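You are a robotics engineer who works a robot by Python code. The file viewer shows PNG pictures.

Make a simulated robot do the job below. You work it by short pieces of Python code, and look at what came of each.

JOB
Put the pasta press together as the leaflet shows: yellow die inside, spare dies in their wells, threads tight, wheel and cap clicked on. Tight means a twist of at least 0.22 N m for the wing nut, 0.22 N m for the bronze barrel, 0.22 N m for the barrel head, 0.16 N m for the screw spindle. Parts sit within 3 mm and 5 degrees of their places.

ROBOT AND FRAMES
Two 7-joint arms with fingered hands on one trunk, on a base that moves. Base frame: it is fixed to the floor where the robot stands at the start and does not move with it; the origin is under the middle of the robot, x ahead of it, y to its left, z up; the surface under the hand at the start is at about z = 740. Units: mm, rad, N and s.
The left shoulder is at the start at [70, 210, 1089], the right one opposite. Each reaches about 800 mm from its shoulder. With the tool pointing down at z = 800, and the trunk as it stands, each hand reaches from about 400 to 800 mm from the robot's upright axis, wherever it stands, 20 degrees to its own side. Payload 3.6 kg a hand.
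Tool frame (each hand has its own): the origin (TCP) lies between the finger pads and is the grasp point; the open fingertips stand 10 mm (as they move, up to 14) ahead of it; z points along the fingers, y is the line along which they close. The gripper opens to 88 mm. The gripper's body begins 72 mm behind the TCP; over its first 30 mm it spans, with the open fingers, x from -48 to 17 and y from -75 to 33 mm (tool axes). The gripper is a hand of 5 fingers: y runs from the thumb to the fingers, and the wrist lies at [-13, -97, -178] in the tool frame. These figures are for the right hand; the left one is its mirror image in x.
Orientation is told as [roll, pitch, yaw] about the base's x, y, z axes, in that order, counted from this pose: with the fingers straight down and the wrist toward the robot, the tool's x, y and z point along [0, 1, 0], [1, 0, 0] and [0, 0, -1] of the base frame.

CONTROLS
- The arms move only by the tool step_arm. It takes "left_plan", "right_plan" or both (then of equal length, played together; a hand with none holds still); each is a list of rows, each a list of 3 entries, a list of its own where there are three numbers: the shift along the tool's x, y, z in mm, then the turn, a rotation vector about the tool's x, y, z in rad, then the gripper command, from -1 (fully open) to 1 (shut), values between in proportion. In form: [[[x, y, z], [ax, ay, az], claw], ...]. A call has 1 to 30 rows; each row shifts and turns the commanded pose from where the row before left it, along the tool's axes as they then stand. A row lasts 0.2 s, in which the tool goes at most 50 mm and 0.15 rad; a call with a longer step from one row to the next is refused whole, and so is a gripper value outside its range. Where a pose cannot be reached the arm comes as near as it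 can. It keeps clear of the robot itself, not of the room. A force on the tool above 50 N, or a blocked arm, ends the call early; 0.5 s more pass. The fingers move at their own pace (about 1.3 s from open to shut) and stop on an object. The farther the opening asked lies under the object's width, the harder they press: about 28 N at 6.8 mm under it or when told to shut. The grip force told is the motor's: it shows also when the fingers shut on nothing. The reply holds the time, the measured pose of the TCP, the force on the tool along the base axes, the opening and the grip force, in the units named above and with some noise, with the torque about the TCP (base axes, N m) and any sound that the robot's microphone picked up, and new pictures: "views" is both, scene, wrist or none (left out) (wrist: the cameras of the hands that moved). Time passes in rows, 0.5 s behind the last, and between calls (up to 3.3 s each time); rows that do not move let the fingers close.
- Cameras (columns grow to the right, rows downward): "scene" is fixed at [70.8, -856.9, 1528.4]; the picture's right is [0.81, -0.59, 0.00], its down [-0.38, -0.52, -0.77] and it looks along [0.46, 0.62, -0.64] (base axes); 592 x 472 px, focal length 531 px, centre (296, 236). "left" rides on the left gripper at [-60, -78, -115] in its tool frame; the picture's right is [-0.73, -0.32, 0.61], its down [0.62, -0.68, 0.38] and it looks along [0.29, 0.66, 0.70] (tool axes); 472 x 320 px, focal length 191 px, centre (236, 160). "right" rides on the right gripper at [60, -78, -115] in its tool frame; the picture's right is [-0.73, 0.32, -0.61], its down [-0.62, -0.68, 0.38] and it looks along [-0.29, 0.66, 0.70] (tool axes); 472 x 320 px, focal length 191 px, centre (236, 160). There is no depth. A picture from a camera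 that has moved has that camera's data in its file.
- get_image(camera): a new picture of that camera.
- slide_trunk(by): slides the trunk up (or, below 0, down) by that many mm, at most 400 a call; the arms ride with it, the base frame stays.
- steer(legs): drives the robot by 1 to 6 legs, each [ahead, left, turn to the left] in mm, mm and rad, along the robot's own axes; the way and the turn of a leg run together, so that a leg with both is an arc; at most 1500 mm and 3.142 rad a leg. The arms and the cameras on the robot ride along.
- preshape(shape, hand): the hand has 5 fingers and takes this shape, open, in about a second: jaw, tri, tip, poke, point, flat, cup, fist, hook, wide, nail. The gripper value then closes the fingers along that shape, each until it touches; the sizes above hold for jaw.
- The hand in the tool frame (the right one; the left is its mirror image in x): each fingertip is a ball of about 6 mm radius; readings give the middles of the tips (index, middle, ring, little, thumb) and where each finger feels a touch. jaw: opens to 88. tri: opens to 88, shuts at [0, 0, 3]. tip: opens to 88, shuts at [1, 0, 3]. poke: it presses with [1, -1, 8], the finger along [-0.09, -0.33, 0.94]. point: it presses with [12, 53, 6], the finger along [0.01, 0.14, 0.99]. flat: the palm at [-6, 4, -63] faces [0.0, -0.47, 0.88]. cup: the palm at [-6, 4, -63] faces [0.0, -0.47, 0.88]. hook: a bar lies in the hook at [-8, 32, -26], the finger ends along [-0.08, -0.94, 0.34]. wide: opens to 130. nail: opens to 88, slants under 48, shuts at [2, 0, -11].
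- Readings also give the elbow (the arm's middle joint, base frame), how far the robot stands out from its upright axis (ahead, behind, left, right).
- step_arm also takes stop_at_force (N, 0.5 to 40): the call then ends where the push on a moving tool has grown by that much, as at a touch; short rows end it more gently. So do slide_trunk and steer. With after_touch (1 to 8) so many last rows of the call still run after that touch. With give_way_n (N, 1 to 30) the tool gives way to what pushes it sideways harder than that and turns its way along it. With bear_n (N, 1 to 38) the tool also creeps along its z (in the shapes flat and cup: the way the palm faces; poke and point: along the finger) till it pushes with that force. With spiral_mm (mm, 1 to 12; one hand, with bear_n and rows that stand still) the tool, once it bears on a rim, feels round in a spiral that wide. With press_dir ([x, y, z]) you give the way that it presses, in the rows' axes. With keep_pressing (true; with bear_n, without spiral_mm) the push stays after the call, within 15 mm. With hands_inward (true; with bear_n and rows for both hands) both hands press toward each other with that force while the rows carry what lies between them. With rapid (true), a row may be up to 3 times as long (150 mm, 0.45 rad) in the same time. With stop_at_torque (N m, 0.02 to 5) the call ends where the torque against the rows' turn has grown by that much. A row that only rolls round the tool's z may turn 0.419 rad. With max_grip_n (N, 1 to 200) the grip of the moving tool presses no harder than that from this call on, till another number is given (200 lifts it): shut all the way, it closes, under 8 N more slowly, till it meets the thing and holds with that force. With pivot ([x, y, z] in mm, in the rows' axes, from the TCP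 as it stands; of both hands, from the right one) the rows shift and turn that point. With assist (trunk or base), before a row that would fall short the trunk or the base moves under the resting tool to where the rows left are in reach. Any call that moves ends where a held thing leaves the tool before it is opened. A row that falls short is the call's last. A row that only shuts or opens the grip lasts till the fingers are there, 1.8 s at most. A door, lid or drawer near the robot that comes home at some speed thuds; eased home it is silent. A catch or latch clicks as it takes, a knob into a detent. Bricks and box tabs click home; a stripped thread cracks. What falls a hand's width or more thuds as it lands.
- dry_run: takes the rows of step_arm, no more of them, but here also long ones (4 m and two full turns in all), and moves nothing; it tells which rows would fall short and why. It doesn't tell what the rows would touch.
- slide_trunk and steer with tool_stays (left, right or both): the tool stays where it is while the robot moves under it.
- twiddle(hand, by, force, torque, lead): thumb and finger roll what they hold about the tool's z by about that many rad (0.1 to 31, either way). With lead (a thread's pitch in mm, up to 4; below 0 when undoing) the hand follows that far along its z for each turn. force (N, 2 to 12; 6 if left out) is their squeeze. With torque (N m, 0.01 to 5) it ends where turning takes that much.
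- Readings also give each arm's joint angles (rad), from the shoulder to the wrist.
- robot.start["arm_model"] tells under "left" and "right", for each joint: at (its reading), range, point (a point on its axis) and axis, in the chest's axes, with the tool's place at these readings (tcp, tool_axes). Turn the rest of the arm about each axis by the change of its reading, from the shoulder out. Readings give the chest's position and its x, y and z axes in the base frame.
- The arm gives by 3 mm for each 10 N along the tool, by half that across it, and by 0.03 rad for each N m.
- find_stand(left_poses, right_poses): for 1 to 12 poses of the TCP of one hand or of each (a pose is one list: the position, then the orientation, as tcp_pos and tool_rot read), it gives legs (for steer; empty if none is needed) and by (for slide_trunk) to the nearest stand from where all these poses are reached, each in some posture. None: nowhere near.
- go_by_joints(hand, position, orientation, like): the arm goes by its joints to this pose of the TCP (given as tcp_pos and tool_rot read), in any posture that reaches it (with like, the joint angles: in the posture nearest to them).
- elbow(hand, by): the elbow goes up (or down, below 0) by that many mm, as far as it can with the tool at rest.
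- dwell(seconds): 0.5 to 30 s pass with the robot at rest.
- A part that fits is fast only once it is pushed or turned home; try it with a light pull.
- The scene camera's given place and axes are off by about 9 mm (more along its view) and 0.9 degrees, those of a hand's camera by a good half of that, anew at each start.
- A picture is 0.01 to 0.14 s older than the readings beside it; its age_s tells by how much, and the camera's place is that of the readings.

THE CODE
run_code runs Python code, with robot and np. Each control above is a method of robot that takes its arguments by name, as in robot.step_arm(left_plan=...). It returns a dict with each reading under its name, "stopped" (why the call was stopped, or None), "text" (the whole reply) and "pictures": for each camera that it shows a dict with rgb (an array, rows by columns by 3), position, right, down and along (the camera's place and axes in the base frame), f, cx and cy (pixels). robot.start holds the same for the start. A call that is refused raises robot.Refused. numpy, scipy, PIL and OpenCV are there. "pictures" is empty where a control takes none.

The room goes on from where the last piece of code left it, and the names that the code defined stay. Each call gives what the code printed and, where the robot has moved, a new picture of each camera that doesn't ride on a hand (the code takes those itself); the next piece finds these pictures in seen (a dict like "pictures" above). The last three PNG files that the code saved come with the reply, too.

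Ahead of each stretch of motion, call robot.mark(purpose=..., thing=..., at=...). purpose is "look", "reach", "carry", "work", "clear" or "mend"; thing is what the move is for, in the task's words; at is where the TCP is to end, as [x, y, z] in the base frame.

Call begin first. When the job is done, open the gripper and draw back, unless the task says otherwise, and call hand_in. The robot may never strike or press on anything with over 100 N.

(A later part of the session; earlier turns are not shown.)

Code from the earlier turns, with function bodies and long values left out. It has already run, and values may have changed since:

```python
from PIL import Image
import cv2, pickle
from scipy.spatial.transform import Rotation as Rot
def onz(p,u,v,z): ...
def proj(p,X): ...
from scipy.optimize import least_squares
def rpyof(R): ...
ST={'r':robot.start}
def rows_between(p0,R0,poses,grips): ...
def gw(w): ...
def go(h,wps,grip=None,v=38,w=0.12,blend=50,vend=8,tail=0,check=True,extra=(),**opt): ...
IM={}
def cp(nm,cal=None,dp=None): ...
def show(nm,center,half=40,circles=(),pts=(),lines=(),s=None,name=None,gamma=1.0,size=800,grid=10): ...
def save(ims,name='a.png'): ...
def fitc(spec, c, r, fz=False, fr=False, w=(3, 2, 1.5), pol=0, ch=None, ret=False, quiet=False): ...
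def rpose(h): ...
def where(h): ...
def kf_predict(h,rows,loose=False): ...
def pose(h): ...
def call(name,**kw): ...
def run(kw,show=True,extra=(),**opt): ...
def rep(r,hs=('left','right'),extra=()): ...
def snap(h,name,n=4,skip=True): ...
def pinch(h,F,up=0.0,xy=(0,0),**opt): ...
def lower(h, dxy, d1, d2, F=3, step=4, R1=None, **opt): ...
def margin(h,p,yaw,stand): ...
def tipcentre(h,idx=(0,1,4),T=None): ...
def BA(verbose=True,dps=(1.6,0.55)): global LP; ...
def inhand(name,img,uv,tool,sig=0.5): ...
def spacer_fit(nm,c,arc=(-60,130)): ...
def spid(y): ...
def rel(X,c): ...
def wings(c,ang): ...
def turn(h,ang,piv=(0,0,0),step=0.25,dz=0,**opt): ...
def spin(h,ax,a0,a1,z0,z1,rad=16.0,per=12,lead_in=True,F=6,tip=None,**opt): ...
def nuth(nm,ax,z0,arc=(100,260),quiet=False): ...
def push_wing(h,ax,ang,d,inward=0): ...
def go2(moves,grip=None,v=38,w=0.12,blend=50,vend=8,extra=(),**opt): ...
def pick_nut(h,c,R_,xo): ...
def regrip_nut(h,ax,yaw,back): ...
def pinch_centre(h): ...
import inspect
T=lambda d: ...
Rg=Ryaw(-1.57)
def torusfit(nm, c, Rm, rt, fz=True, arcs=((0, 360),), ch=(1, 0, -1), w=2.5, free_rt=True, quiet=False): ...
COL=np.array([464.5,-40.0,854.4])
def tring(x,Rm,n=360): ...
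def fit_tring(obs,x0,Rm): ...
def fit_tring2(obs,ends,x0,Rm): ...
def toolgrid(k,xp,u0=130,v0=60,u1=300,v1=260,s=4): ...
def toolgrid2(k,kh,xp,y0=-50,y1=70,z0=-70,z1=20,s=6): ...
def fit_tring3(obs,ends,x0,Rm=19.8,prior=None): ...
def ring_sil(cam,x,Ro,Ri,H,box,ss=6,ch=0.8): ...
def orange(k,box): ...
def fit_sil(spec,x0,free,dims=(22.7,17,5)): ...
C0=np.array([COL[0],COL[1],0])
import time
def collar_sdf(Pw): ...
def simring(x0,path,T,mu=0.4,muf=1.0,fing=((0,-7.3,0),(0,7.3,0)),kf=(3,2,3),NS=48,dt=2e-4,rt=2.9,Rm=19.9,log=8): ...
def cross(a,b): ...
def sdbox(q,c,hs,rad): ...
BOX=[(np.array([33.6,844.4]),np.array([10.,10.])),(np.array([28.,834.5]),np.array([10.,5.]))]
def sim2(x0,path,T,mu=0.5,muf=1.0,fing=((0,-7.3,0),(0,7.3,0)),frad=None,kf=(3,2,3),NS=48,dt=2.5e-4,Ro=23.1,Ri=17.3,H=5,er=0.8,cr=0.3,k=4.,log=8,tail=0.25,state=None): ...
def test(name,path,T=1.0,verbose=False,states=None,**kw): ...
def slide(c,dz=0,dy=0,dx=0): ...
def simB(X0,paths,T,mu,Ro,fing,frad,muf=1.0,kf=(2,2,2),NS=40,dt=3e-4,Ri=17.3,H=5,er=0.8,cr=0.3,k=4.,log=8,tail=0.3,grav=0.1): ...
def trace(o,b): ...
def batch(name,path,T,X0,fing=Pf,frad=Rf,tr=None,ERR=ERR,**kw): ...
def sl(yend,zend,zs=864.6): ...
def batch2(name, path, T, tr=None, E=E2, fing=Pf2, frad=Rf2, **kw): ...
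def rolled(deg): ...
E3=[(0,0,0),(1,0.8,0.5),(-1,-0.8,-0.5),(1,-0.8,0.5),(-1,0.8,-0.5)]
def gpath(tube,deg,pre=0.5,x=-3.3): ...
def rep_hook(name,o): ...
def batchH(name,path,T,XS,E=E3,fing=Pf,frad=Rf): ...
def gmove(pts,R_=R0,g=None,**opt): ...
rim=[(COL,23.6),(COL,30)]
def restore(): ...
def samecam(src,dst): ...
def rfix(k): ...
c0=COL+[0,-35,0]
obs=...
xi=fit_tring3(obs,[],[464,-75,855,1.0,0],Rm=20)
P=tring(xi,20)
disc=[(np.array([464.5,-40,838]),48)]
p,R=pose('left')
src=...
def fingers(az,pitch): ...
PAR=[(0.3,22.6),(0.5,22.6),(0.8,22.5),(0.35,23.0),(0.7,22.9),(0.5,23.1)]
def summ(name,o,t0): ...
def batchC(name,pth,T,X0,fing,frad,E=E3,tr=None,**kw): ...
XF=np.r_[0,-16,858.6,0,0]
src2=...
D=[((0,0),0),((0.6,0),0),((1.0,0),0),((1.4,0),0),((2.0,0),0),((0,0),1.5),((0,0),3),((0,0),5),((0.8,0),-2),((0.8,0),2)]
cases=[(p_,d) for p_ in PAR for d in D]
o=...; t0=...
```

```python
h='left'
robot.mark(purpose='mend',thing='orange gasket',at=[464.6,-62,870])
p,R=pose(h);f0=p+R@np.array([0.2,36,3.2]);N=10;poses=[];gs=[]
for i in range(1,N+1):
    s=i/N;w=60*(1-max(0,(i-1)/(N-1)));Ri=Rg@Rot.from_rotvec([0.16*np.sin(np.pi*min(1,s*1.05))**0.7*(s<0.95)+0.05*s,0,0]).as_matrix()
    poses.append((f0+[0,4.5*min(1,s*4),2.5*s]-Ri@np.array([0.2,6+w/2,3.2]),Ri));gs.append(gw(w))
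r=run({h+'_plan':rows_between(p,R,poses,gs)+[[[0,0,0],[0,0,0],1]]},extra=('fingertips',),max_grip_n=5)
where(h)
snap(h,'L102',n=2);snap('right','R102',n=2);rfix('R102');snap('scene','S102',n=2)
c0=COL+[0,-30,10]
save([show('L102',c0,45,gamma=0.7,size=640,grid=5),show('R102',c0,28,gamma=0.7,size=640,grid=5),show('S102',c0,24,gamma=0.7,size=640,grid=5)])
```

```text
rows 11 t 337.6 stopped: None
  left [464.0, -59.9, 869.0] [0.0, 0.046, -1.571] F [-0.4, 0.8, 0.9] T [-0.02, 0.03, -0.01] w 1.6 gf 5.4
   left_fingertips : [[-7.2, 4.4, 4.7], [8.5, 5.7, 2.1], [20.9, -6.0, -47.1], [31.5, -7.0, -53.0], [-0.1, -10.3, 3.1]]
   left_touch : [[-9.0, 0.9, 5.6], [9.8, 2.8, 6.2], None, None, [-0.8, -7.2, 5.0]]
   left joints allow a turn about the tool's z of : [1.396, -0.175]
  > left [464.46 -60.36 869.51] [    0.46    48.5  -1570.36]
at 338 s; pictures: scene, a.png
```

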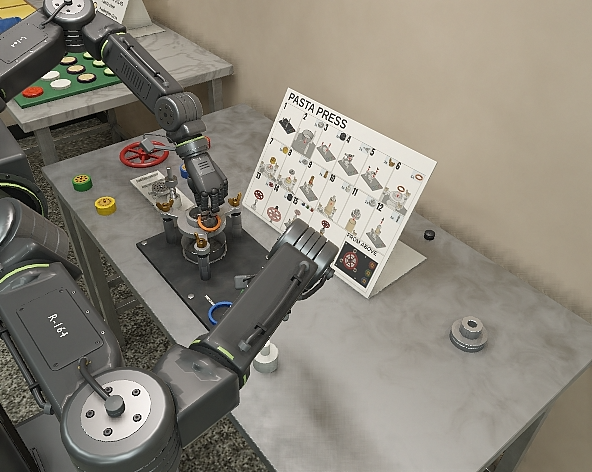

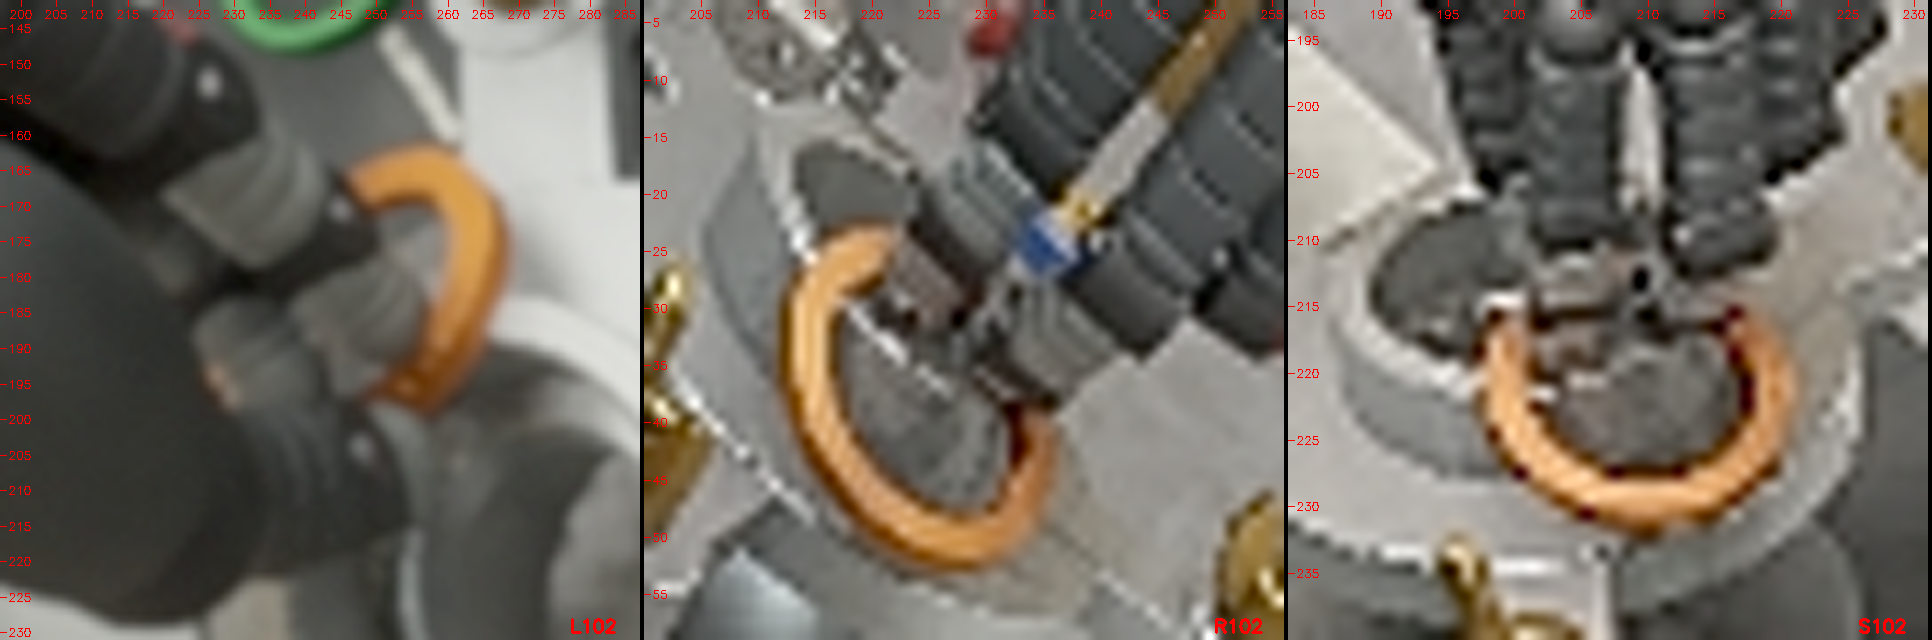

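```python
obs={'L102':[(248,167),(256,164.3),(262,168),(265,176),(263.5,186),(258,195),(228,195)],'R102':[(220.5,25),(216,26.5),(214,33),(215.5,40),(219.5,46.5),(225,50.5),(230.5,50.5),(234,46),(234.7,41)],'S102':[(199.5,217.5),(199.7,222),(202,226.5),(206,229),(211,229.7),(216,228),(219.3,223.5),(218.7,218.5)]}
def fitR(obs,x0,Rm0=20):
    def f(x):
        P=tring(x,x[5],720);o=[]
        for k,uv in obs.items():
            q=proj(cp(k),P);o+=[np.linalg.norm(q-np.array(e),axis=1).min() for e in uv]
        return np.r_[o,(x[5]-20.2)*1.5]
    s=least_squares(f,np.r_[x0,Rm0].astype(float),x_scale=[1,1,1,.05,.05,1],loss='soft_l1');x=s.x;P=tring(x,x[5]);n=Rot.from_rotvec([x[3],x[4],0]).apply([0,0,1])
    print(s.fun.round(1));print('centre',x[:3]-C0,'Rm',x[5].round(2),'normal',n,'tilt %.0f'%np.degrees(np.arccos(abs(n[2]))),'hi',P[P[:,2].argmax()]-C0,'lo',P[P[:,2].argmin()]-C0);return x
xj=fitR(obs,[464,-75,855,0.7,0]);P=tring(xj,xj[5])
p,R=pose('left');print('tool: centre',R.T@(xj[:3]-p),'hi',R.T@(P[P[:,2].argmax()]-p))
save([show('L102',c0,45,gamma=0.7,size=640,pts=P[::15]),show('R102',c0,28,gamma=0.7,size=640,pts=P[::15]),show('S102',c0,24,gamma=0.7,size=640,pts=P[::15])])
```

```text
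[0.  0.7 0.6 0.5 0.3 0.3 1.  0.4 0.6 0.2 0.4 0.7 0.8 0.2 0.6 0.1 0.3 0.6 0.3 0.2 0.1 0.2 0.3 0.3 1. ]
centre [  0.08 -35.21 854.93] Rm 20.86 normal [-0.01 -0.33  0.94] tilt 19 hi [  0.77 -15.54 861.85] lo [ -0.62 -54.87 848.01]
tool: centre [ 0.11 15.54 13.85] hi [ 0.81 -4.44  7.89]
at 338 s; pictures: a.png
```

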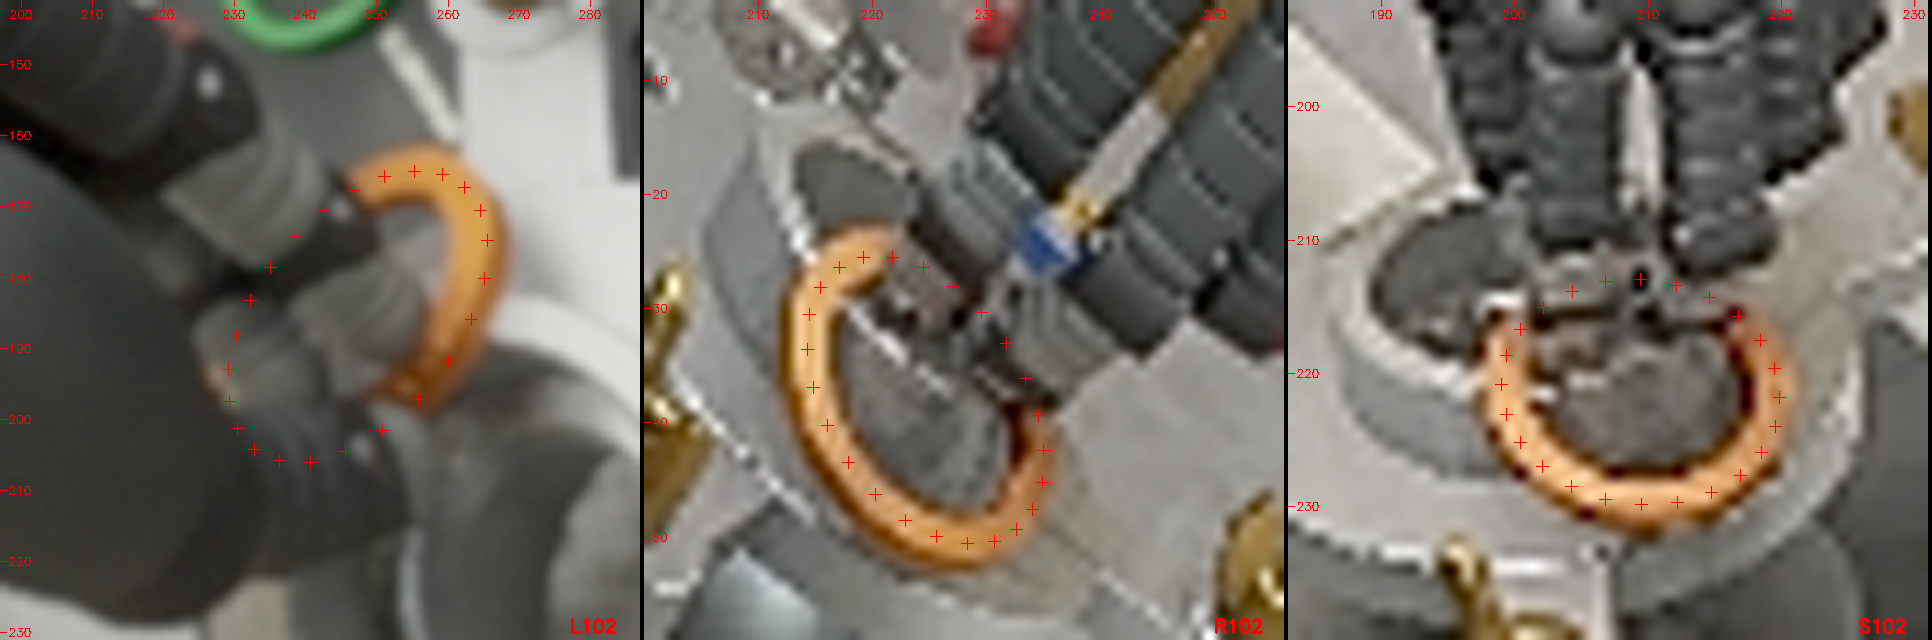

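```python
h='left'
p,R=pose(h);Rp=R.copy();off=xj[:3]-p;print(off)
tg=np.array([COL[0]-off[0],COL[1]-0.7-off[1],882.5])
robot.mark(purpose='carry',thing='orange gasket',at=[float(tg[0]),float(tg[1]),868.5])
go(h,[(p+[0,3,15],Rp),(tg+[0,-6,1.5],Rp),(tg,Rp)],v=10,blend=6,vend=4,check=False,extra=('fingertips',))
where(h)
snap(h,'L103',n=3);snap('right','R103',n=3);rfix('R103');snap('scene','S103',n=2)
p2,R2=pose(h);P=tring(np.r_[p2+off,xj[3:5]],20.5)
c0=COL+[0,0,8]
save([show('L103',c0,42,gamma=0.7,size=640,pts=P[::15],circles=rim,grid=5),show('R103',c0,22,gamma=0.7,size=640,pts=P[::15],circles=rim,grid=5),show('S103',c0,20,gamma=0.7,size=640,pts=P[::15],circles=rim,grid=5)])
```

```text
[  0.12 -14.85 -14.59]
rows 5 t 339.1 stopped: None
  left [464.4, -26.1, 884.0] [0.0, 0.046, -1.571] F [0.1, -0.2, 1.6] T [-0.02, 0.0, 0.03] w 1.6 gf 4.6
   left_fingertips : [[-7.3, 2.2, 3.5], [7.3, 2.4, 2.1], [20.8, -5.1, -52.9], [30.6, -5.0, -58.0], [-0.8, -5.0, 0.9]]
   left joints allow a turn about the tool's z of : [1.396, -0.175]
  > left [464.43 -26.05 882.96] [    0.35    47.57 -1570.9 ]
at 339 s; pictures: scene, a.png
```

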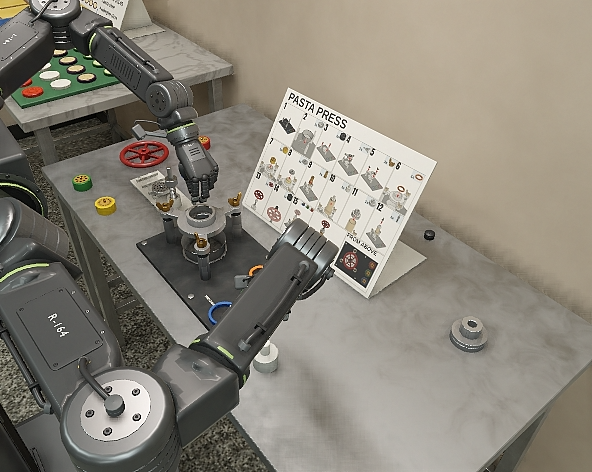

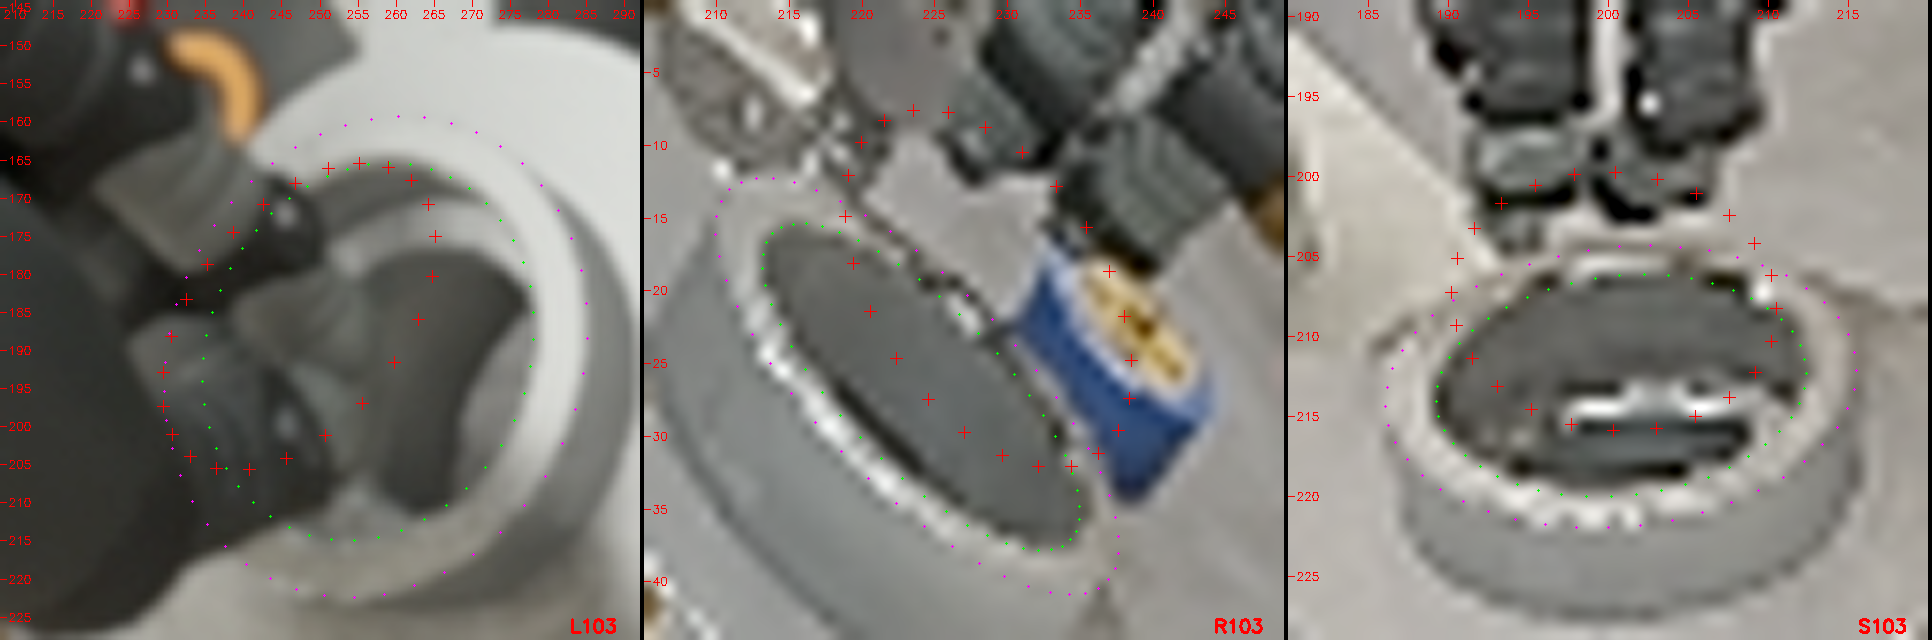

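```python
for k in ['R103','L103','S103']:
    Image.fromarray(cv2.resize(IM[k]['rgb'].astype(np.uint8),None,fx=2.5,fy=2.5,interpolation=cv2.INTER_CUBIC)).save(k+'.png')
```

```text
at 339 s; pictures: R103.png, L103.png, S103.png
```

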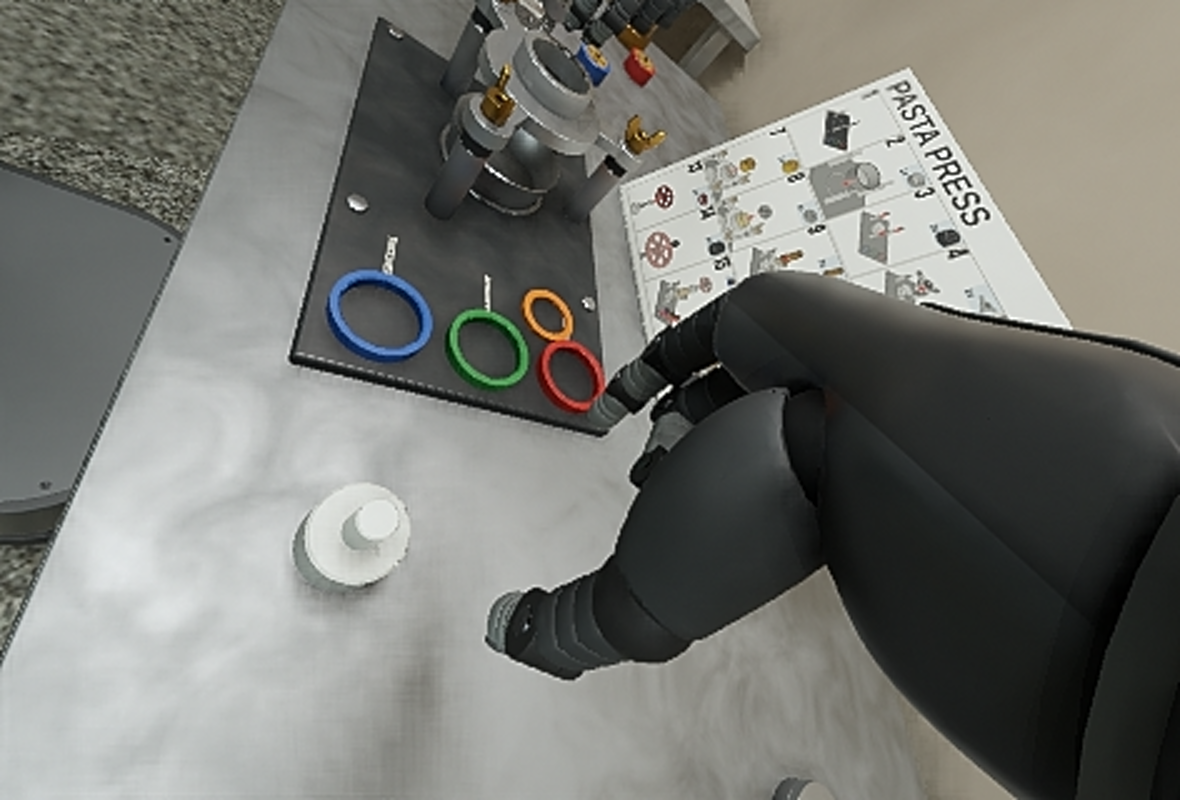

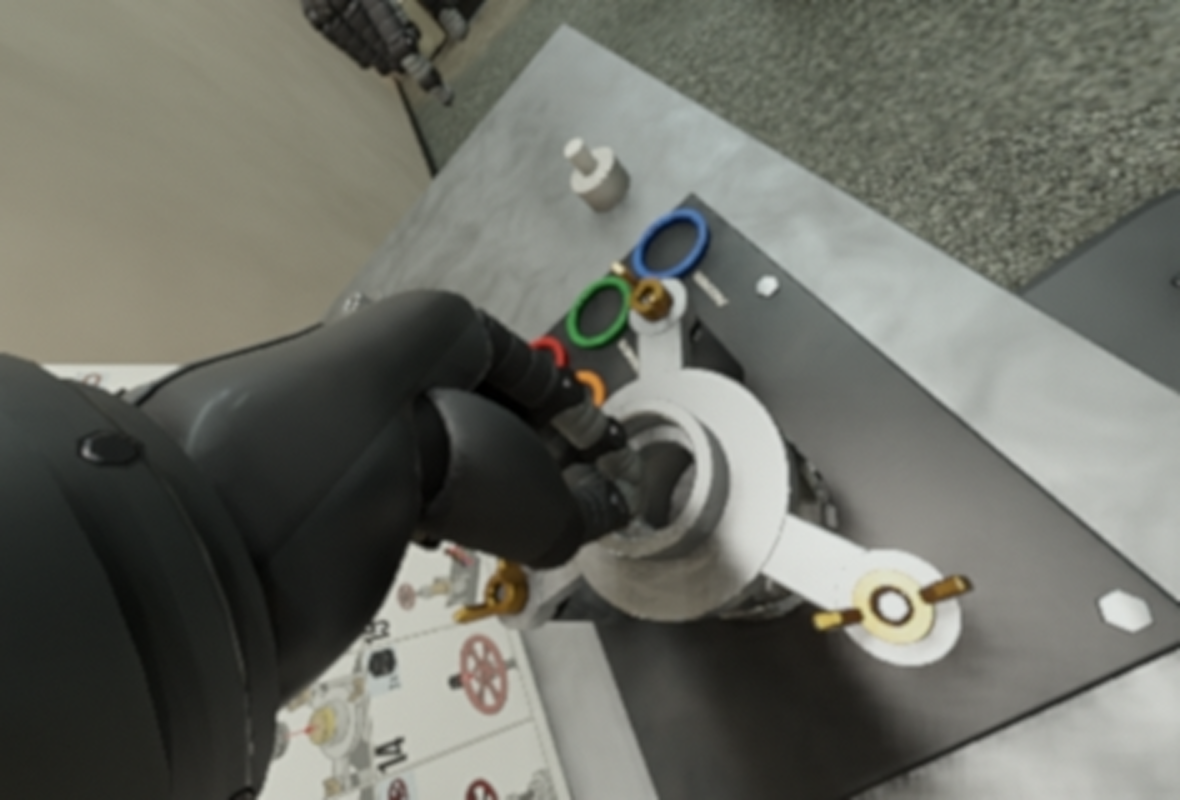

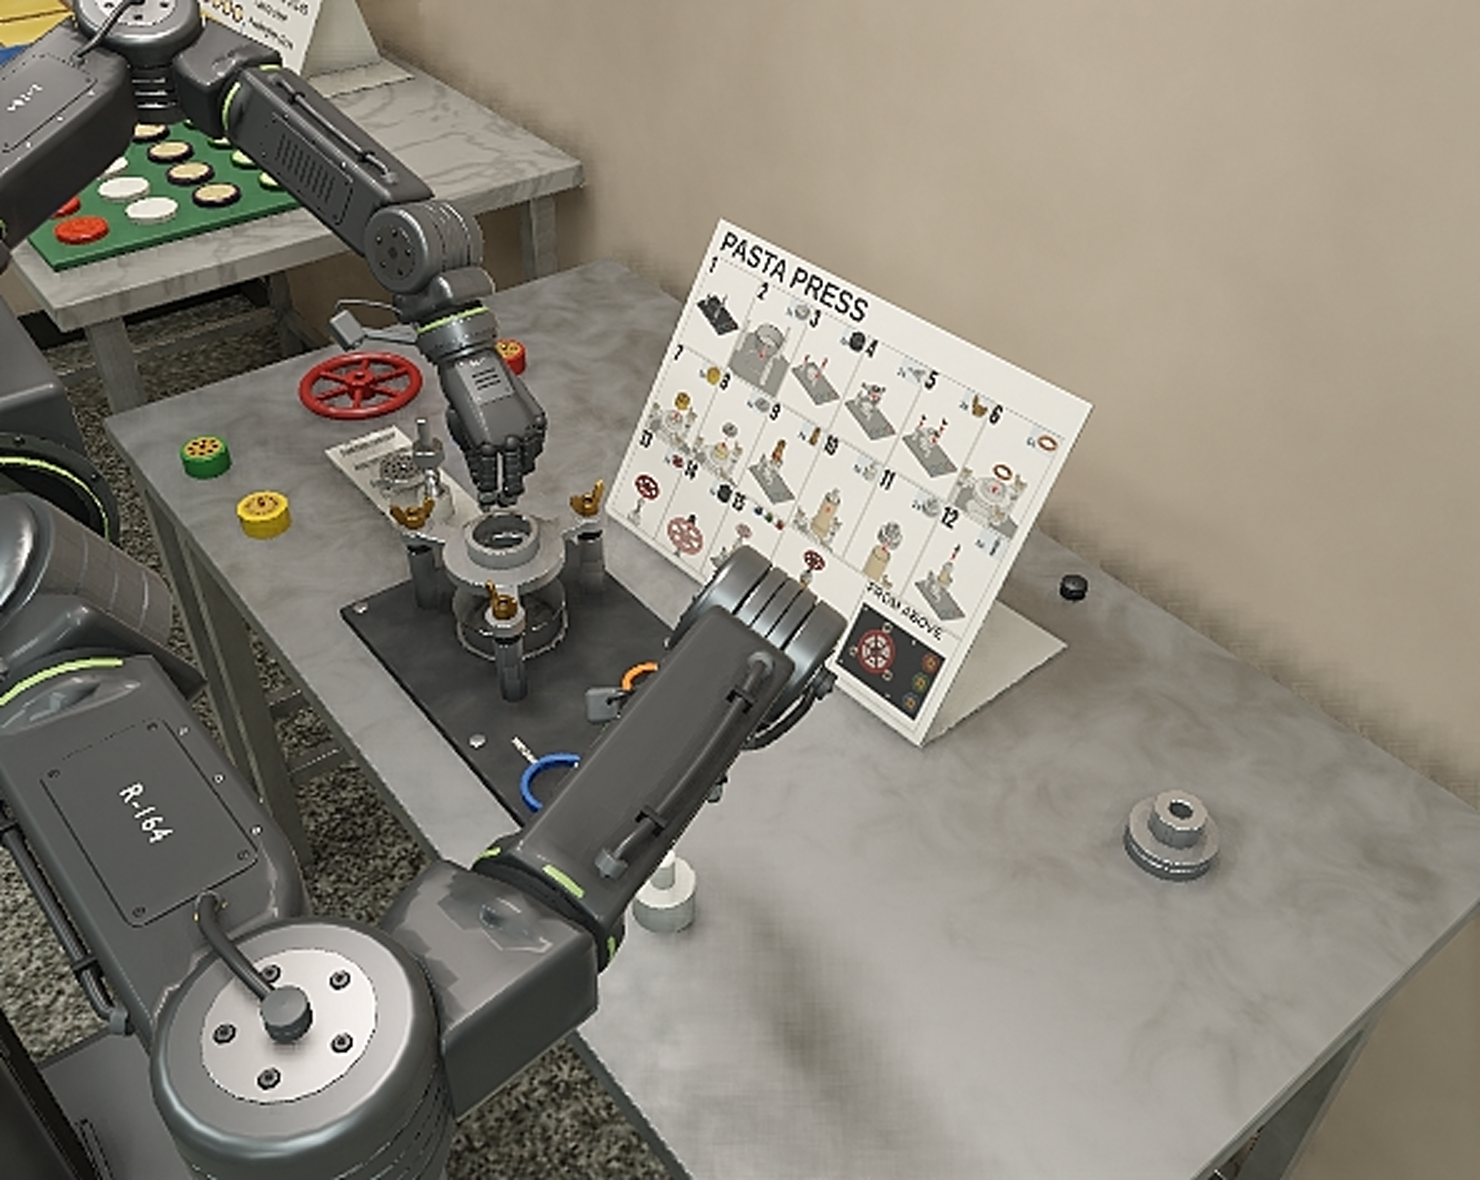

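```python
snap('right','R104',6);rfix('R104');snap('left','L104',6);snap('scene','S104',6)
g0=onz(cp('R104'),219,126,757);print(g0)
save([show('R104',g0,half=30,circles=[(g0,23),(g0,17.3)],size=700),show('L104',g0,half=30,circles=[(g0,23),(g0,17.3)],size=700),show('S104',g0,half=30,circles=[(g0,23),(g0,17.3)],size=700)],'a.png')
```

```text
[ 515.74 -176.92  757.  ]
at 339 s; pictures: none, as the robot has not moved
```

View a.png

```text
The path a.png is not an absolute path, it should start with `/`. Maybe you meant /a.png?
```

```python
import os;print(os.getcwd())
save([show('R104',g0,half=30,circles=[(g0,23),(g0,17.3)],size=700),show('L104',g0,half=30,circles=[(g0,23),(g0,17.3)],size=700),show('S104',g0,half=30,circles=[(g0,23),(g0,17.3)],size=700)],'g104.png')
```

```text
/workdir/runs/start0
at 339 s; pictures: none, as the robot has not moved
```

View /workdir/runs/start0/g104.png

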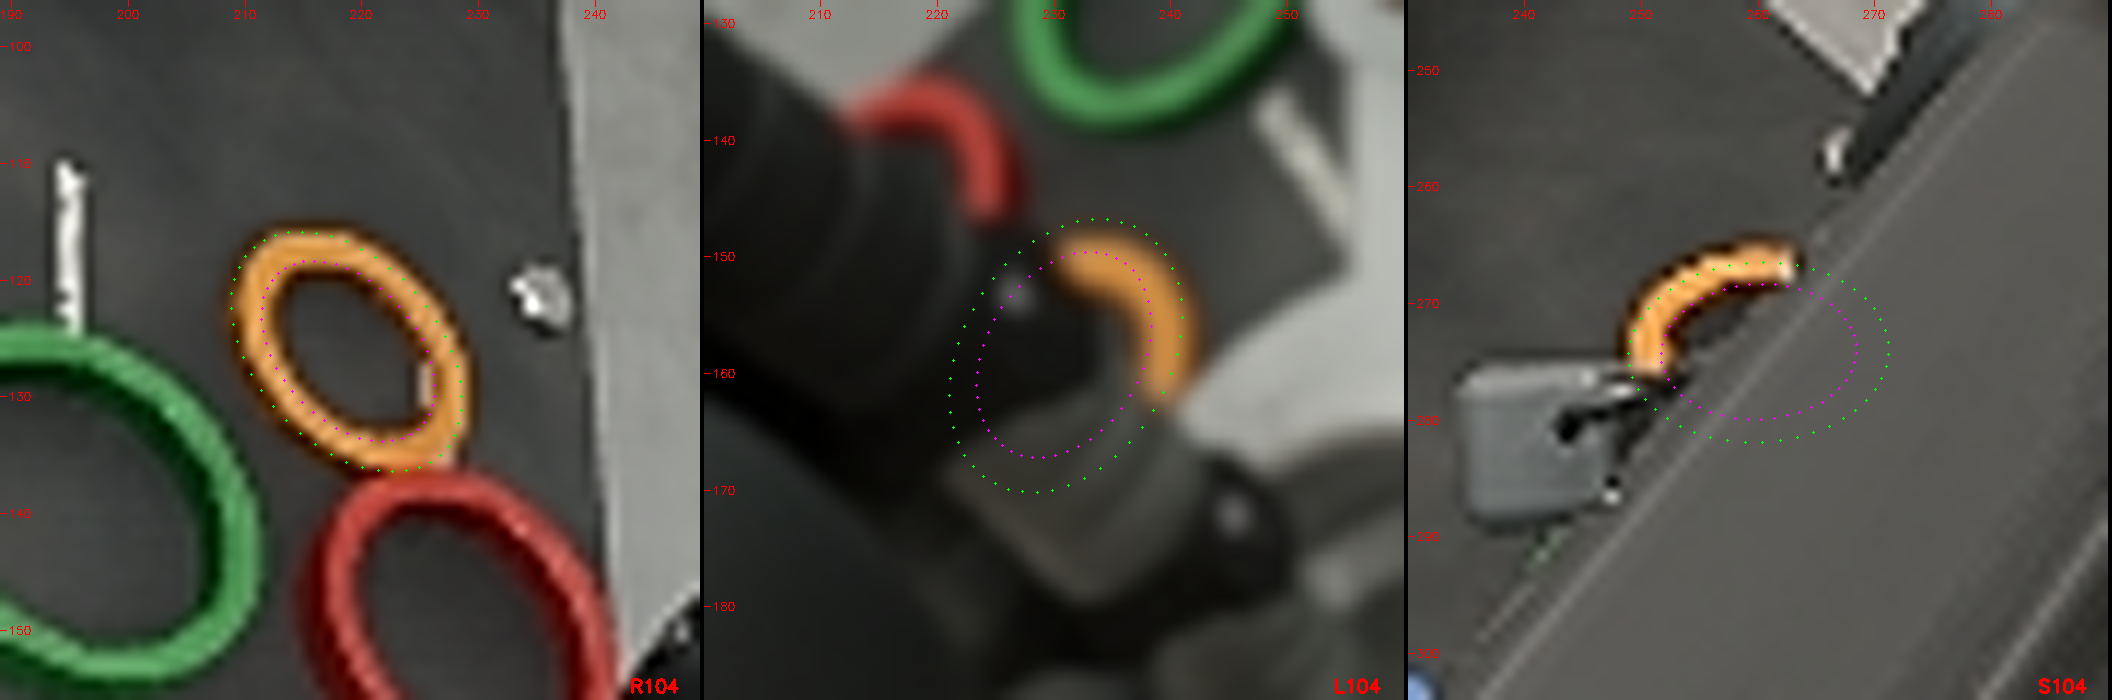

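```python
box=(205,112,234,136);m=np.ones((24,29));m[21:,:]=0;m[12:22,19:23]=0
x,c=fit_sil({'R104':(box,m,0.6)},[515.7,-177,754.9,0,0],[0,1],dims=(23,17.3,5.7));print(x,c)
x,c=fit_sil({'R104':(box,m,0.6)},x[:5],[0,1,3,4],dims=(23,17.3,5.7));print(x,c)
x,c=fit_sil({'R104':(box,m,0.6)},[*x[:3],0,0],[0,1,5,6],dims=(23,17.3,5.7));print(x,c)
ims=[]
for nm,c0 in [('blue',(397,-229)),('green',(469,-228)),('red',(541,-226))]:
    ims.append(show('R104',[*c0,758],half=32,circles=[([*c0,759],30),([*c0,759],25)],size=500))
save(ims,'a.png')
print([k for k in IM])
```

```text
[ 517.58 -173.52  754.9     0.      0.     23.     17.3     5.7 ] 7.369696027887457
[ 517.61 -173.59  754.9    -0.04   -0.12   23.     17.3     5.7 ] 6.4284947326162305
[ 518.05 -175.16  754.9     0.      0.     25.03   14.85    5.7 ] 1.3165270665301918
['S0', 'L0', 'R0', 'L1', 'R1', 'S1', 'L2', 'S2', 'L3', 'L4', 'L5', 'R5', 'S5', 'L6', 'L7', 'L8', 'L9', 'L10', 'L11', 'S11', 'L12', 'L13', 'L14', 'L15', 'L16', 'L17', 'R17', 'S17', 'R18', 'R19', 'R20', 'L20', 'R19h', 'L14h', 'R21', 'L21', 'R22', 'R23', 'R24', 'L24', 'R25', 'R26', 'L26', 'R27', 'R28', 'R29', 'L29', 'R30', 'L30', 'R31', 'L31', 'R32', 'L32', 'R33', 'R34', 'R35', 'R36', 'L36', 'R37', 'L37', 'R38', 'L38', 'S38', 'R39', 'R40', 'L40', 'R41', 'R42', 'R43', 'R44', 'R45', 'R46', 'R47', 'R48', 'R49', 'R50', 'R51', 'L52', 'R52', 'L53', 'L54', 'R54', 'L55', 'R55', 'L56', 'R56', 'R57', 'L57', 'R58', 'L58', 'R59', 'L59', 'R60', 'R61', 'L62', 'L63', 'R63', 'L64', 'L65', 'L66', 'R66', 'L67', 'R67', 'L68', 'L69', 'L70', 'L71', 'L72', 'L73', 'L74', 'L75', 'L76', 'S76', 'L77', 'L78', 'L79', 'L80', 'L81', 'L82', 'R82', 'L83', 'R83', 'L84', 'R84', 'S84', 'L85', 'R85', 'L86', 'R86', 'L87', 'R87', 'S87', 'L88', 'R88', 'S88', 'L89', 'R89', 'S89', 'L90', 'S90', 'L91', 'S91',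 'L92', 'S92', 'L93', 'L94', 'R94', 'L95', 'R95', 'S95', 'L96', 'R96', 'S96', 'L97', 'R97', 'S97', 'L98', 'R98', 'S98', 'L99', 'R99', 'S99', 'L100', 'R100', 'S100', 'L101', 'R101', 'S101', 'L102', 'R102', 'S102', 'L103', 'R103', 'S103', 'R104', 'L104', 'S104']
at 339 s; pictures: a.png
```

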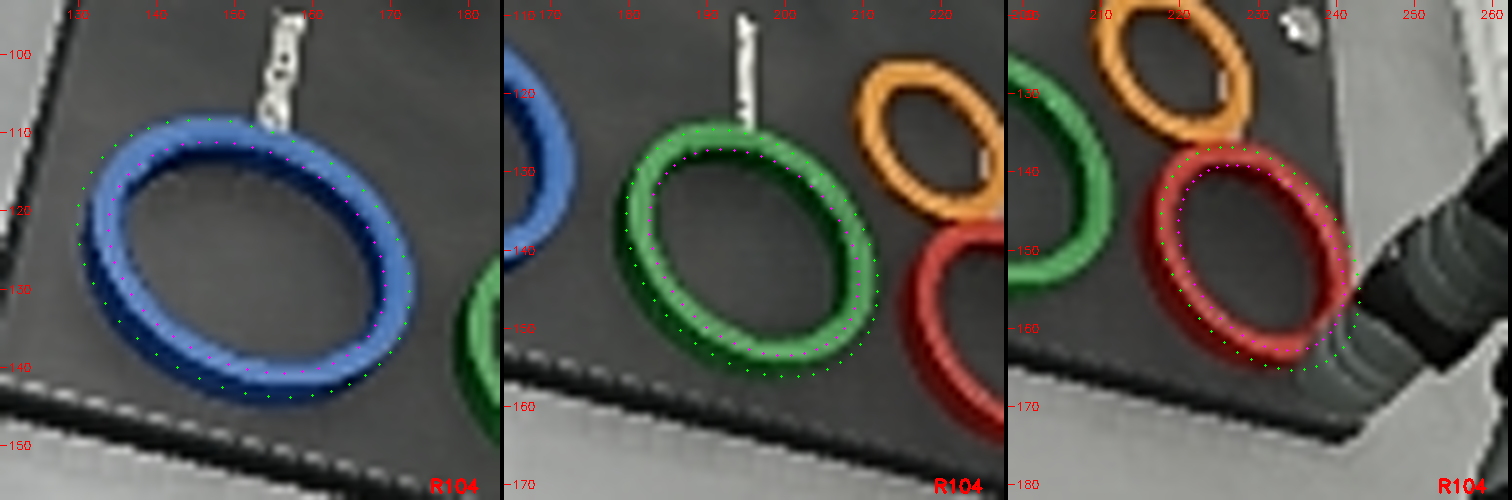

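```python
np.set_printoptions(linewidth=200,precision=2,suppress=True)
for k in IM:
    if k[0]=='L' and k[1:].isdigit() and 64<=int(k[1:])<=104:
        p=IM[k];print(k,p['tcp'][0].round(1),(rpyof(p['tcp'][1])).round(3),p['tips'].round(1).tolist())
print(ST['r']['text'])
```

```text
L64 [343.6 125.2 795. ] [-0.    0.   -2.85] [[0.4, 24.9, 3.1], [8.3, -2.5, -39.9], [20.9, -5.9, -47.2], [30.9, -7.2, -51.6], [0.6, -25.5, 3.1]]
L65 [340.9 123.8 750.6] [ 0.    0.   -2.85] [[-2.1, 9.5, 4.3], [6.7, -2.6, -45.0], [21.2, -5.2, -51.2], [29.7, -6.6, -56.0], [-0.4, -14.9, 2.4]]
L66 [421.8  32.2 880.8] [-0.    0.   -1.05] [[-2.1, 9.5, 4.3], [6.2, -2.7, -48.8], [20.6, -2.4, -54.1], [30.6, -4.6, -59.2], [-2.0, -13.9, 2.2]]
L67 [423.8  32.6 856.7] [-0.    0.   -1.05] [[-2.8, 9.0, 4.0], [6.2, -2.7, -48.8], [20.6, -2.4, -54.1], [30.6, -4.6, -59.2], [-0.8, -15.7, 2.3]]
L68 [423.3  33.  855.5] [-0.    0.   -1.05] [[-2.8, 9.0, 4.0], [6.2, -2.7, -48.8], [20.6, -2.4, -54.1], [30.6, -4.6, -59.2], [-2.2, -15.2, 2.2]]
L69 [418.5  30.9 854.6] [-0.   -0.   -2.59] [[-2.4, 10.2, 3.6], [6.2, -2.7, -48.8], [20.6, -2.4, -54.1], [30.6, -4.6, -59.2], [-2.5, -15.1, 3.8]]
L70 [418.7  31.  860.1] [-0.   -0.   -2.59] [[-0.1, 36.0, 2.7], [6.5, -2.5, -39.8], [21.0, -5.5, -46.8], [31.3, -6.6, -51.8], [-0.9, -36.9, 1.7]]
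L71 [436.1  45.  858.2] [-0.  -0.  -2.6] [[0.4, 39.3, 2.9], [6.5, -2.5, -39.8], [21.0, -5.5, -46.8], [31.3, -6.6, -51.8], [-0.9, -36.9, 1.7]]
L72 [444.4  64.5 858.5] [-0.  -0.  -2.6] [[-1.6, 41.1, 2.6], [6.5, -2.5, -39.8], [21.0, -5.5, -46.8], [31.3, -6.6, -51.8], [-0.9, -36.9, 1.7]]
L73 [441.   50.2 857.6] [ 0.   -0.   -2.59] [[3.6, 39.5, 2.9], [6.5, -2.5, -39.8], [21.0, -5.5, -46.8], [31.3, -6.6, -51.8], [-0.9, -36.9, 1.7]]
L74 [420.5  32.6 851.1] [-0.    0.   -2.25] [[0.1, 22.4, 2.7], [6.5, -2.5, -39.8], [21.0, -5.5, -46.8], [31.3, -6.6, -51.8], [-0.6, -24.4, 2.0]]
L75 [419.2  31.4 849.8] [-0.   -0.   -2.64] [[-1.1, 9.3, 3.5], [7.2, -2.5, -49.4], [21.6, -3.8, -55.1], [31.1, -5.2, -58.1], [0.8, -13.9, 2.3]]
L76 [419.4  31.5 849.4] [ 0.   -0.   -2.73] [[-1.3, 9.4, 2.2], [7.2, -2.5, -49.4], [21.6, -3.8, -55.1], [31.1, -5.2, -58.1], [-1.2, -14.0, 2.2]]
L77 [419.5  31.2 850.8] [ 0.01 -0.    3.11] [[0.0, 11.1, 3.6], [7.2, -2.5, -49.4], [21.6, -3.8, -55.1], [31.1, -5.2, -58.1], [-4.7, -13.1, 1.8]]
L78 [419.3  31.2 850.3] [ 0.01 -0.01  3.08] [[-0.7, 10.2, 2.6], [7.2, -2.5, -49.4], [21.6, -3.8, -55.1], [31.1, -5.2, -58.1], [-4.9, -12.6, 2.0]]
L79 [487.4 288.2 786.2] [-0.   -0.   -1.57] [[-7.0, 34.0, 2.1], [7.1, 34.0, 3.0], [21.7, -6.6, -47.2], [31.1, -6.5, -51.8], [0.1, -35.2, 3.3]]
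L80 [487.3 286.5 763.6] [ 0.   -0.   -1.57] [[-8.5, 26.1, 3.1], [8.0, 25.3, 3.2], [20.8, -6.5, -48.2], [30.6, -5.9, -54.0], [0.3, -27.2, 1.9]]
L81 [486.4 288.2 785. ] [-0.   -0.   -1.57] [[-8.5, 26.1, 3.1], [7.5, 24.9, 2.8], [20.4, -5.1, -51.8], [31.2, -4.9, -56.8], [-0.1, -27.8, 3.6]]
L82 [465.4 -38.4 877.9] [ 0.    0.   -1.57] [[-8.1, 25.1, 3.5], [7.5, 24.9, 2.8], [21.0, -3.9, -53.0], [31.2, -4.9, -56.8], [0.1, -27.5, 2.1]]
L83 [464.6 -42.  866.9] [ 0.    0.   -1.56] [[-7.1, 18.5, 2.8], [7.2, 19.2, 3.2], [21.0, -3.9, -53.0], [31.2, -4.9, -56.8], [-0.7, -18.2, 2.2]]
L84 [464.6 -42.  866.9] [ 0.    0.   -1.56] [[-7.1, 18.5, 2.8], [7.2, 19.2, 3.2], [21.0, -3.9, -53.0], [31.2, -4.9, -56.8], [-0.7, -18.2, 2.2]]
L85 [454.7 -15.3 875. ] [-0.   -0.   -1.57] [[-8.4, 24.5, 4.6], [7.5, 24.1, 3.6], [21.2, -5.7, -46.5], [30.2, -6.9, -51.9], [-0.3, -24.5, 3.2]]
L86 [457.1 -42.3 880.3] [0.   0.47 0.  ] [[-7.5, 17.4, 4.2], [6.5, 17.5, 2.1], [20.6, -5.2, -47.4], [30.2, -6.9, -51.9], [0.1, -17.5, 1.1]]
L87 [448.2 -40.6 861.1] [0.   0.47 0.  ] [[-8.3, 5.0, 4.1], [6.4, 0.2, 3.5], [21.6, -6.1, -47.5], [31.2, -6.9, -54.2], [-0.5, -0.9, 1.5]]
L88 [470.3 -48.  877. ] [ 0.    0.47 -0.  ] [[-7.0, -0.8, 2.0], [8.0, -2.6, 1.3], [21.0, -4.2, -53.9], [30.3, -5.5, -57.9], [-0.9, 0.9, 0.3]]
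L89 [456.5 -37.  869.1] [-0.    0.05 -0.  ] [[-7.0, -0.8, 2.0], [8.0, -2.6, 1.3], [21.0, -4.2, -53.9], [30.3, -5.5, -57.9], [-0.9, 0.9, 0.3]]
L90 [506.7 289.1 789.7] [-0.    0.05  0.35] [[-7.0, -0.8, 2.0], [8.0, -2.6, 1.3], [21.0, -4.2, -53.9], [30.3, -5.5, -57.9], [-0.9, 0.9, 0.3]]
L91 [492.8 289.7 769.2] [0.   0.05 0.35] [[-7.0, -0.8, 2.0], [8.0, -2.6, 1.3], [21.0, -4.2, -53.9], [30.3, -5.5, -57.9], [-0.9, 0.9, 0.3]]
L92 [456.5 287.7 771.2] [-0.  0.  0.] [[-7.3, 34.4, 2.8], [6.8, 34.3, 3.1], [20.8, -6.2, -47.3], [31.2, -7.3, -51.8], [0.8, -35.3, 3.0]]
L93 [481.9 287.8 760.9] [ 0. -0.  0.] [[-6.7, 26.3, 3.0], [7.2, 27.5, 2.9], [20.9, -6.2, -48.8], [29.6, -6.9, -53.1], [-0.3, -26.7, 2.5]]
L94 [463.2 -41.6 868.7] [-0.  0.  0.] [[-6.9, 25.5, 3.0], [7.0, 25.8, 3.8], [21.3, -5.3, -51.8], [29.9, -6.3, -57.1], [-0.4, -26.6, 2.6]]
L95 [465.2 -39.3 865.6] [-0.  0.  0.] [[-7.1, 20.1, 3.4], [7.8, 21.7, 2.9], [21.3, -5.3, -51.8], [31.4, -6.5, -57.0], [0.0, -21.0, 1.8]]
L96 [434.9 -52.6 880.8] [-0.  0.  0.] [[-7.2, 25.5, 3.5], [7.4, 25.1, 3.5], [20.6, -4.8, -46.1], [31.2, -7.4, -52.3], [0.0, -26.7, 1.9]]
L97 [437.2 -62.4 870.6] [ 0.01 -0.01 -0.  ] [[-7.2, 25.5, 3.5], [8.3, 25.1, 2.7], [20.6, -4.8, -46.1], [31.2, -7.4, -52.3], [0.0, -26.7, 1.9]]
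L98 [435.3 -40.7 873.2] [ 0.01 -0.01 -0.01] [[-7.2, 25.5, 3.5], [8.2, 25.5, 3.2], [20.6, -4.8, -46.1], [31.2, -7.4, -52.3], [0.0, -26.7, 1.9]]
L99 [438.2 -57.4 866.4] [ 0. -0. -0.] [[-7.6, 26.6, 3.2], [8.2, 25.5, 3.2], [20.6, -4.8, -46.1], [31.2, -7.4, -52.3], [0.0, -26.7, 1.9]]
L100 [463.5 -36.8 875. ] [-0.01  0.   -1.56] [[-7.6, 36.0, 3.4], [8.1, 36.2, 3.0], [20.6, -4.8, -46.1], [31.2, -7.4, -52.3], [-0.9, -37.0, 2.6]]
L101 [464.3 -35.1 867.5] [-0.01  0.   -1.56] [[-7.6, 36.0, 3.4], [8.1, 36.2, 3.0], [20.6, -4.8, -46.1], [31.2, -7.4, -52.3], [-0.9, -37.0, 2.6]]
L102 [464.5 -60.4 869.5] [ 0.    0.05 -1.57] [[-7.2, 4.4, 4.7], [8.5, 5.7, 2.1], [20.9, -6.0, -47.1], [31.5, -7.0, -53.0], [-0.1, -10.3, 3.1]]
L103 [464.4 -26.  883. ] [ 0.    0.05 -1.57] [[-7.3, 2.2, 3.5], [7.3, 2.4, 2.1], [20.8, -5.1, -52.9], [30.6, -5.0, -58.0], [-0.8, -5.0, 0.9]]
L104 [464.4 -26.  883. ] [ 0.    0.05 -1.57] [[-7.3, 2.2, 3.5], [7.3, 2.4, 2.1], [20.8, -5.1, -52.9], [30.6, -5.0, -58.0], [-0.8, -5.0, 0.9]]
t: 339.1
left_tcp_pos: [464.4, -26.1, 884.0]
left_tool_rot: [0.0, 0.046, -1.571]
left_wrist_force: [0.1, -0.2, 1.6]
left_ft_torque: [-0.02, 0.0, 0.03]
left_gripper_width: 1.6
left_grasp_force: 4.6
left_shape: tri
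left_fingertips: [[-7.3, 2.2, 3.5], [7.3, 2.4, 2.1], [20.8, -5.1, -52.9], [30.6, -5.0, -58.0], [-0.8, -5.0, 0.9]]
left_joint angles: [1.915, 0.578, -2.059, 1.969, 2.0, -0.63, -0.454]
left_elbow: [369.6, 316.6, 1167.4]
right_tcp_pos: [431.1, -369.8, 902.4]
right_tool_rot: [0.004, -0.001, 1.099]
right_wrist_force: [-0.1, -0.4, 0.5]
right_ft_torque: [0.02, -0.02, -0.02]
right_gripper_width: 60.8
right_grasp_force: 0.1
right_shape: tip
right_fingertips: [[-0.2, 36.3, 4.2], [-6.8, -3.4, -39.9], [-21.3, -6.1, -46.4], [-29.8, -6.4, -50.8], [-0.3, -37.0, 1.8]]
right_joint angles: [2.1, 1.651, -2.098, 2.075, 1.969, -1.093, -0.766]
right_elbow: [121.0, -558.4, 1078.4]
left joints allow a turn about the tool's z of: [1.396, -0.175]
trunk travel left (down, up): [-625.0, 315.0]
robot x, y, heading: [40.5, -39.1, -0.001]
stands out: [486.0, 267.0, 427.0, 583.0]
chest position: [43.5, -40.5, 1089.6]
chest axes: [[1.0, 0.0004, -0.0022], [-0.0004, 1.0, 0.0009], [0.0022, -0.0009, 1.0]]
at 339 s; pictures: none, as the robot has not moved
```

```python
WELL={}
def vis(k,X,m=10):
    p=cp(k);z=(np.array(X,float)-p['position'])@p['along'];uv=proj(p,X);H,W=p['rgb'].shape[:2]
    return (z>0 and m<uv[0]<W-m and m<uv[1]<H-m),z
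c0=[469,-228,758]
cand=[(round(vis(k,c0)[1]),k) for k in IM if vis(k,c0)[0] and k[0] in 'R' and not k.endswith('h')]
print(sorted(cand)[:30])
ks=['R17','R22','R29','R36','R52','R57','R61','R67']
ims=[show(k,c0,half=70,circles=[([x,y,759],30) for x,y in((397,-229),(469,-228),(541,-226))],size=390) for k in ks]
Image.fromarray(np.vstack([np.hstack(ims[:4]),np.hstack(ims[4:])])).save('a.png')
```

```text
[(197, 'R36'), (250, 'R1'), (250, 'R5'), (291, 'R0'), (324, 'R56'), (324, 'R57'), (324, 'R58'), (324, 'R59'), (325, 'R100'), (325, 'R101'), (325, 'R102'), (325, 'R103'), (325, 'R104'), (325, 'R52'), (325, 'R54'), (325, 'R55'), (325, 'R60'), (325, 'R63'), (325, 'R66'), (325, 'R67'), (325, 'R82'), (325, 'R83'), (325, 'R84'), (325, 'R85'), (325, 'R86'), (325, 'R87'), (325, 'R88'), (325, 'R89'), (325, 'R94'), (325, 'R95')]
at 339 s; pictures: a.png
```

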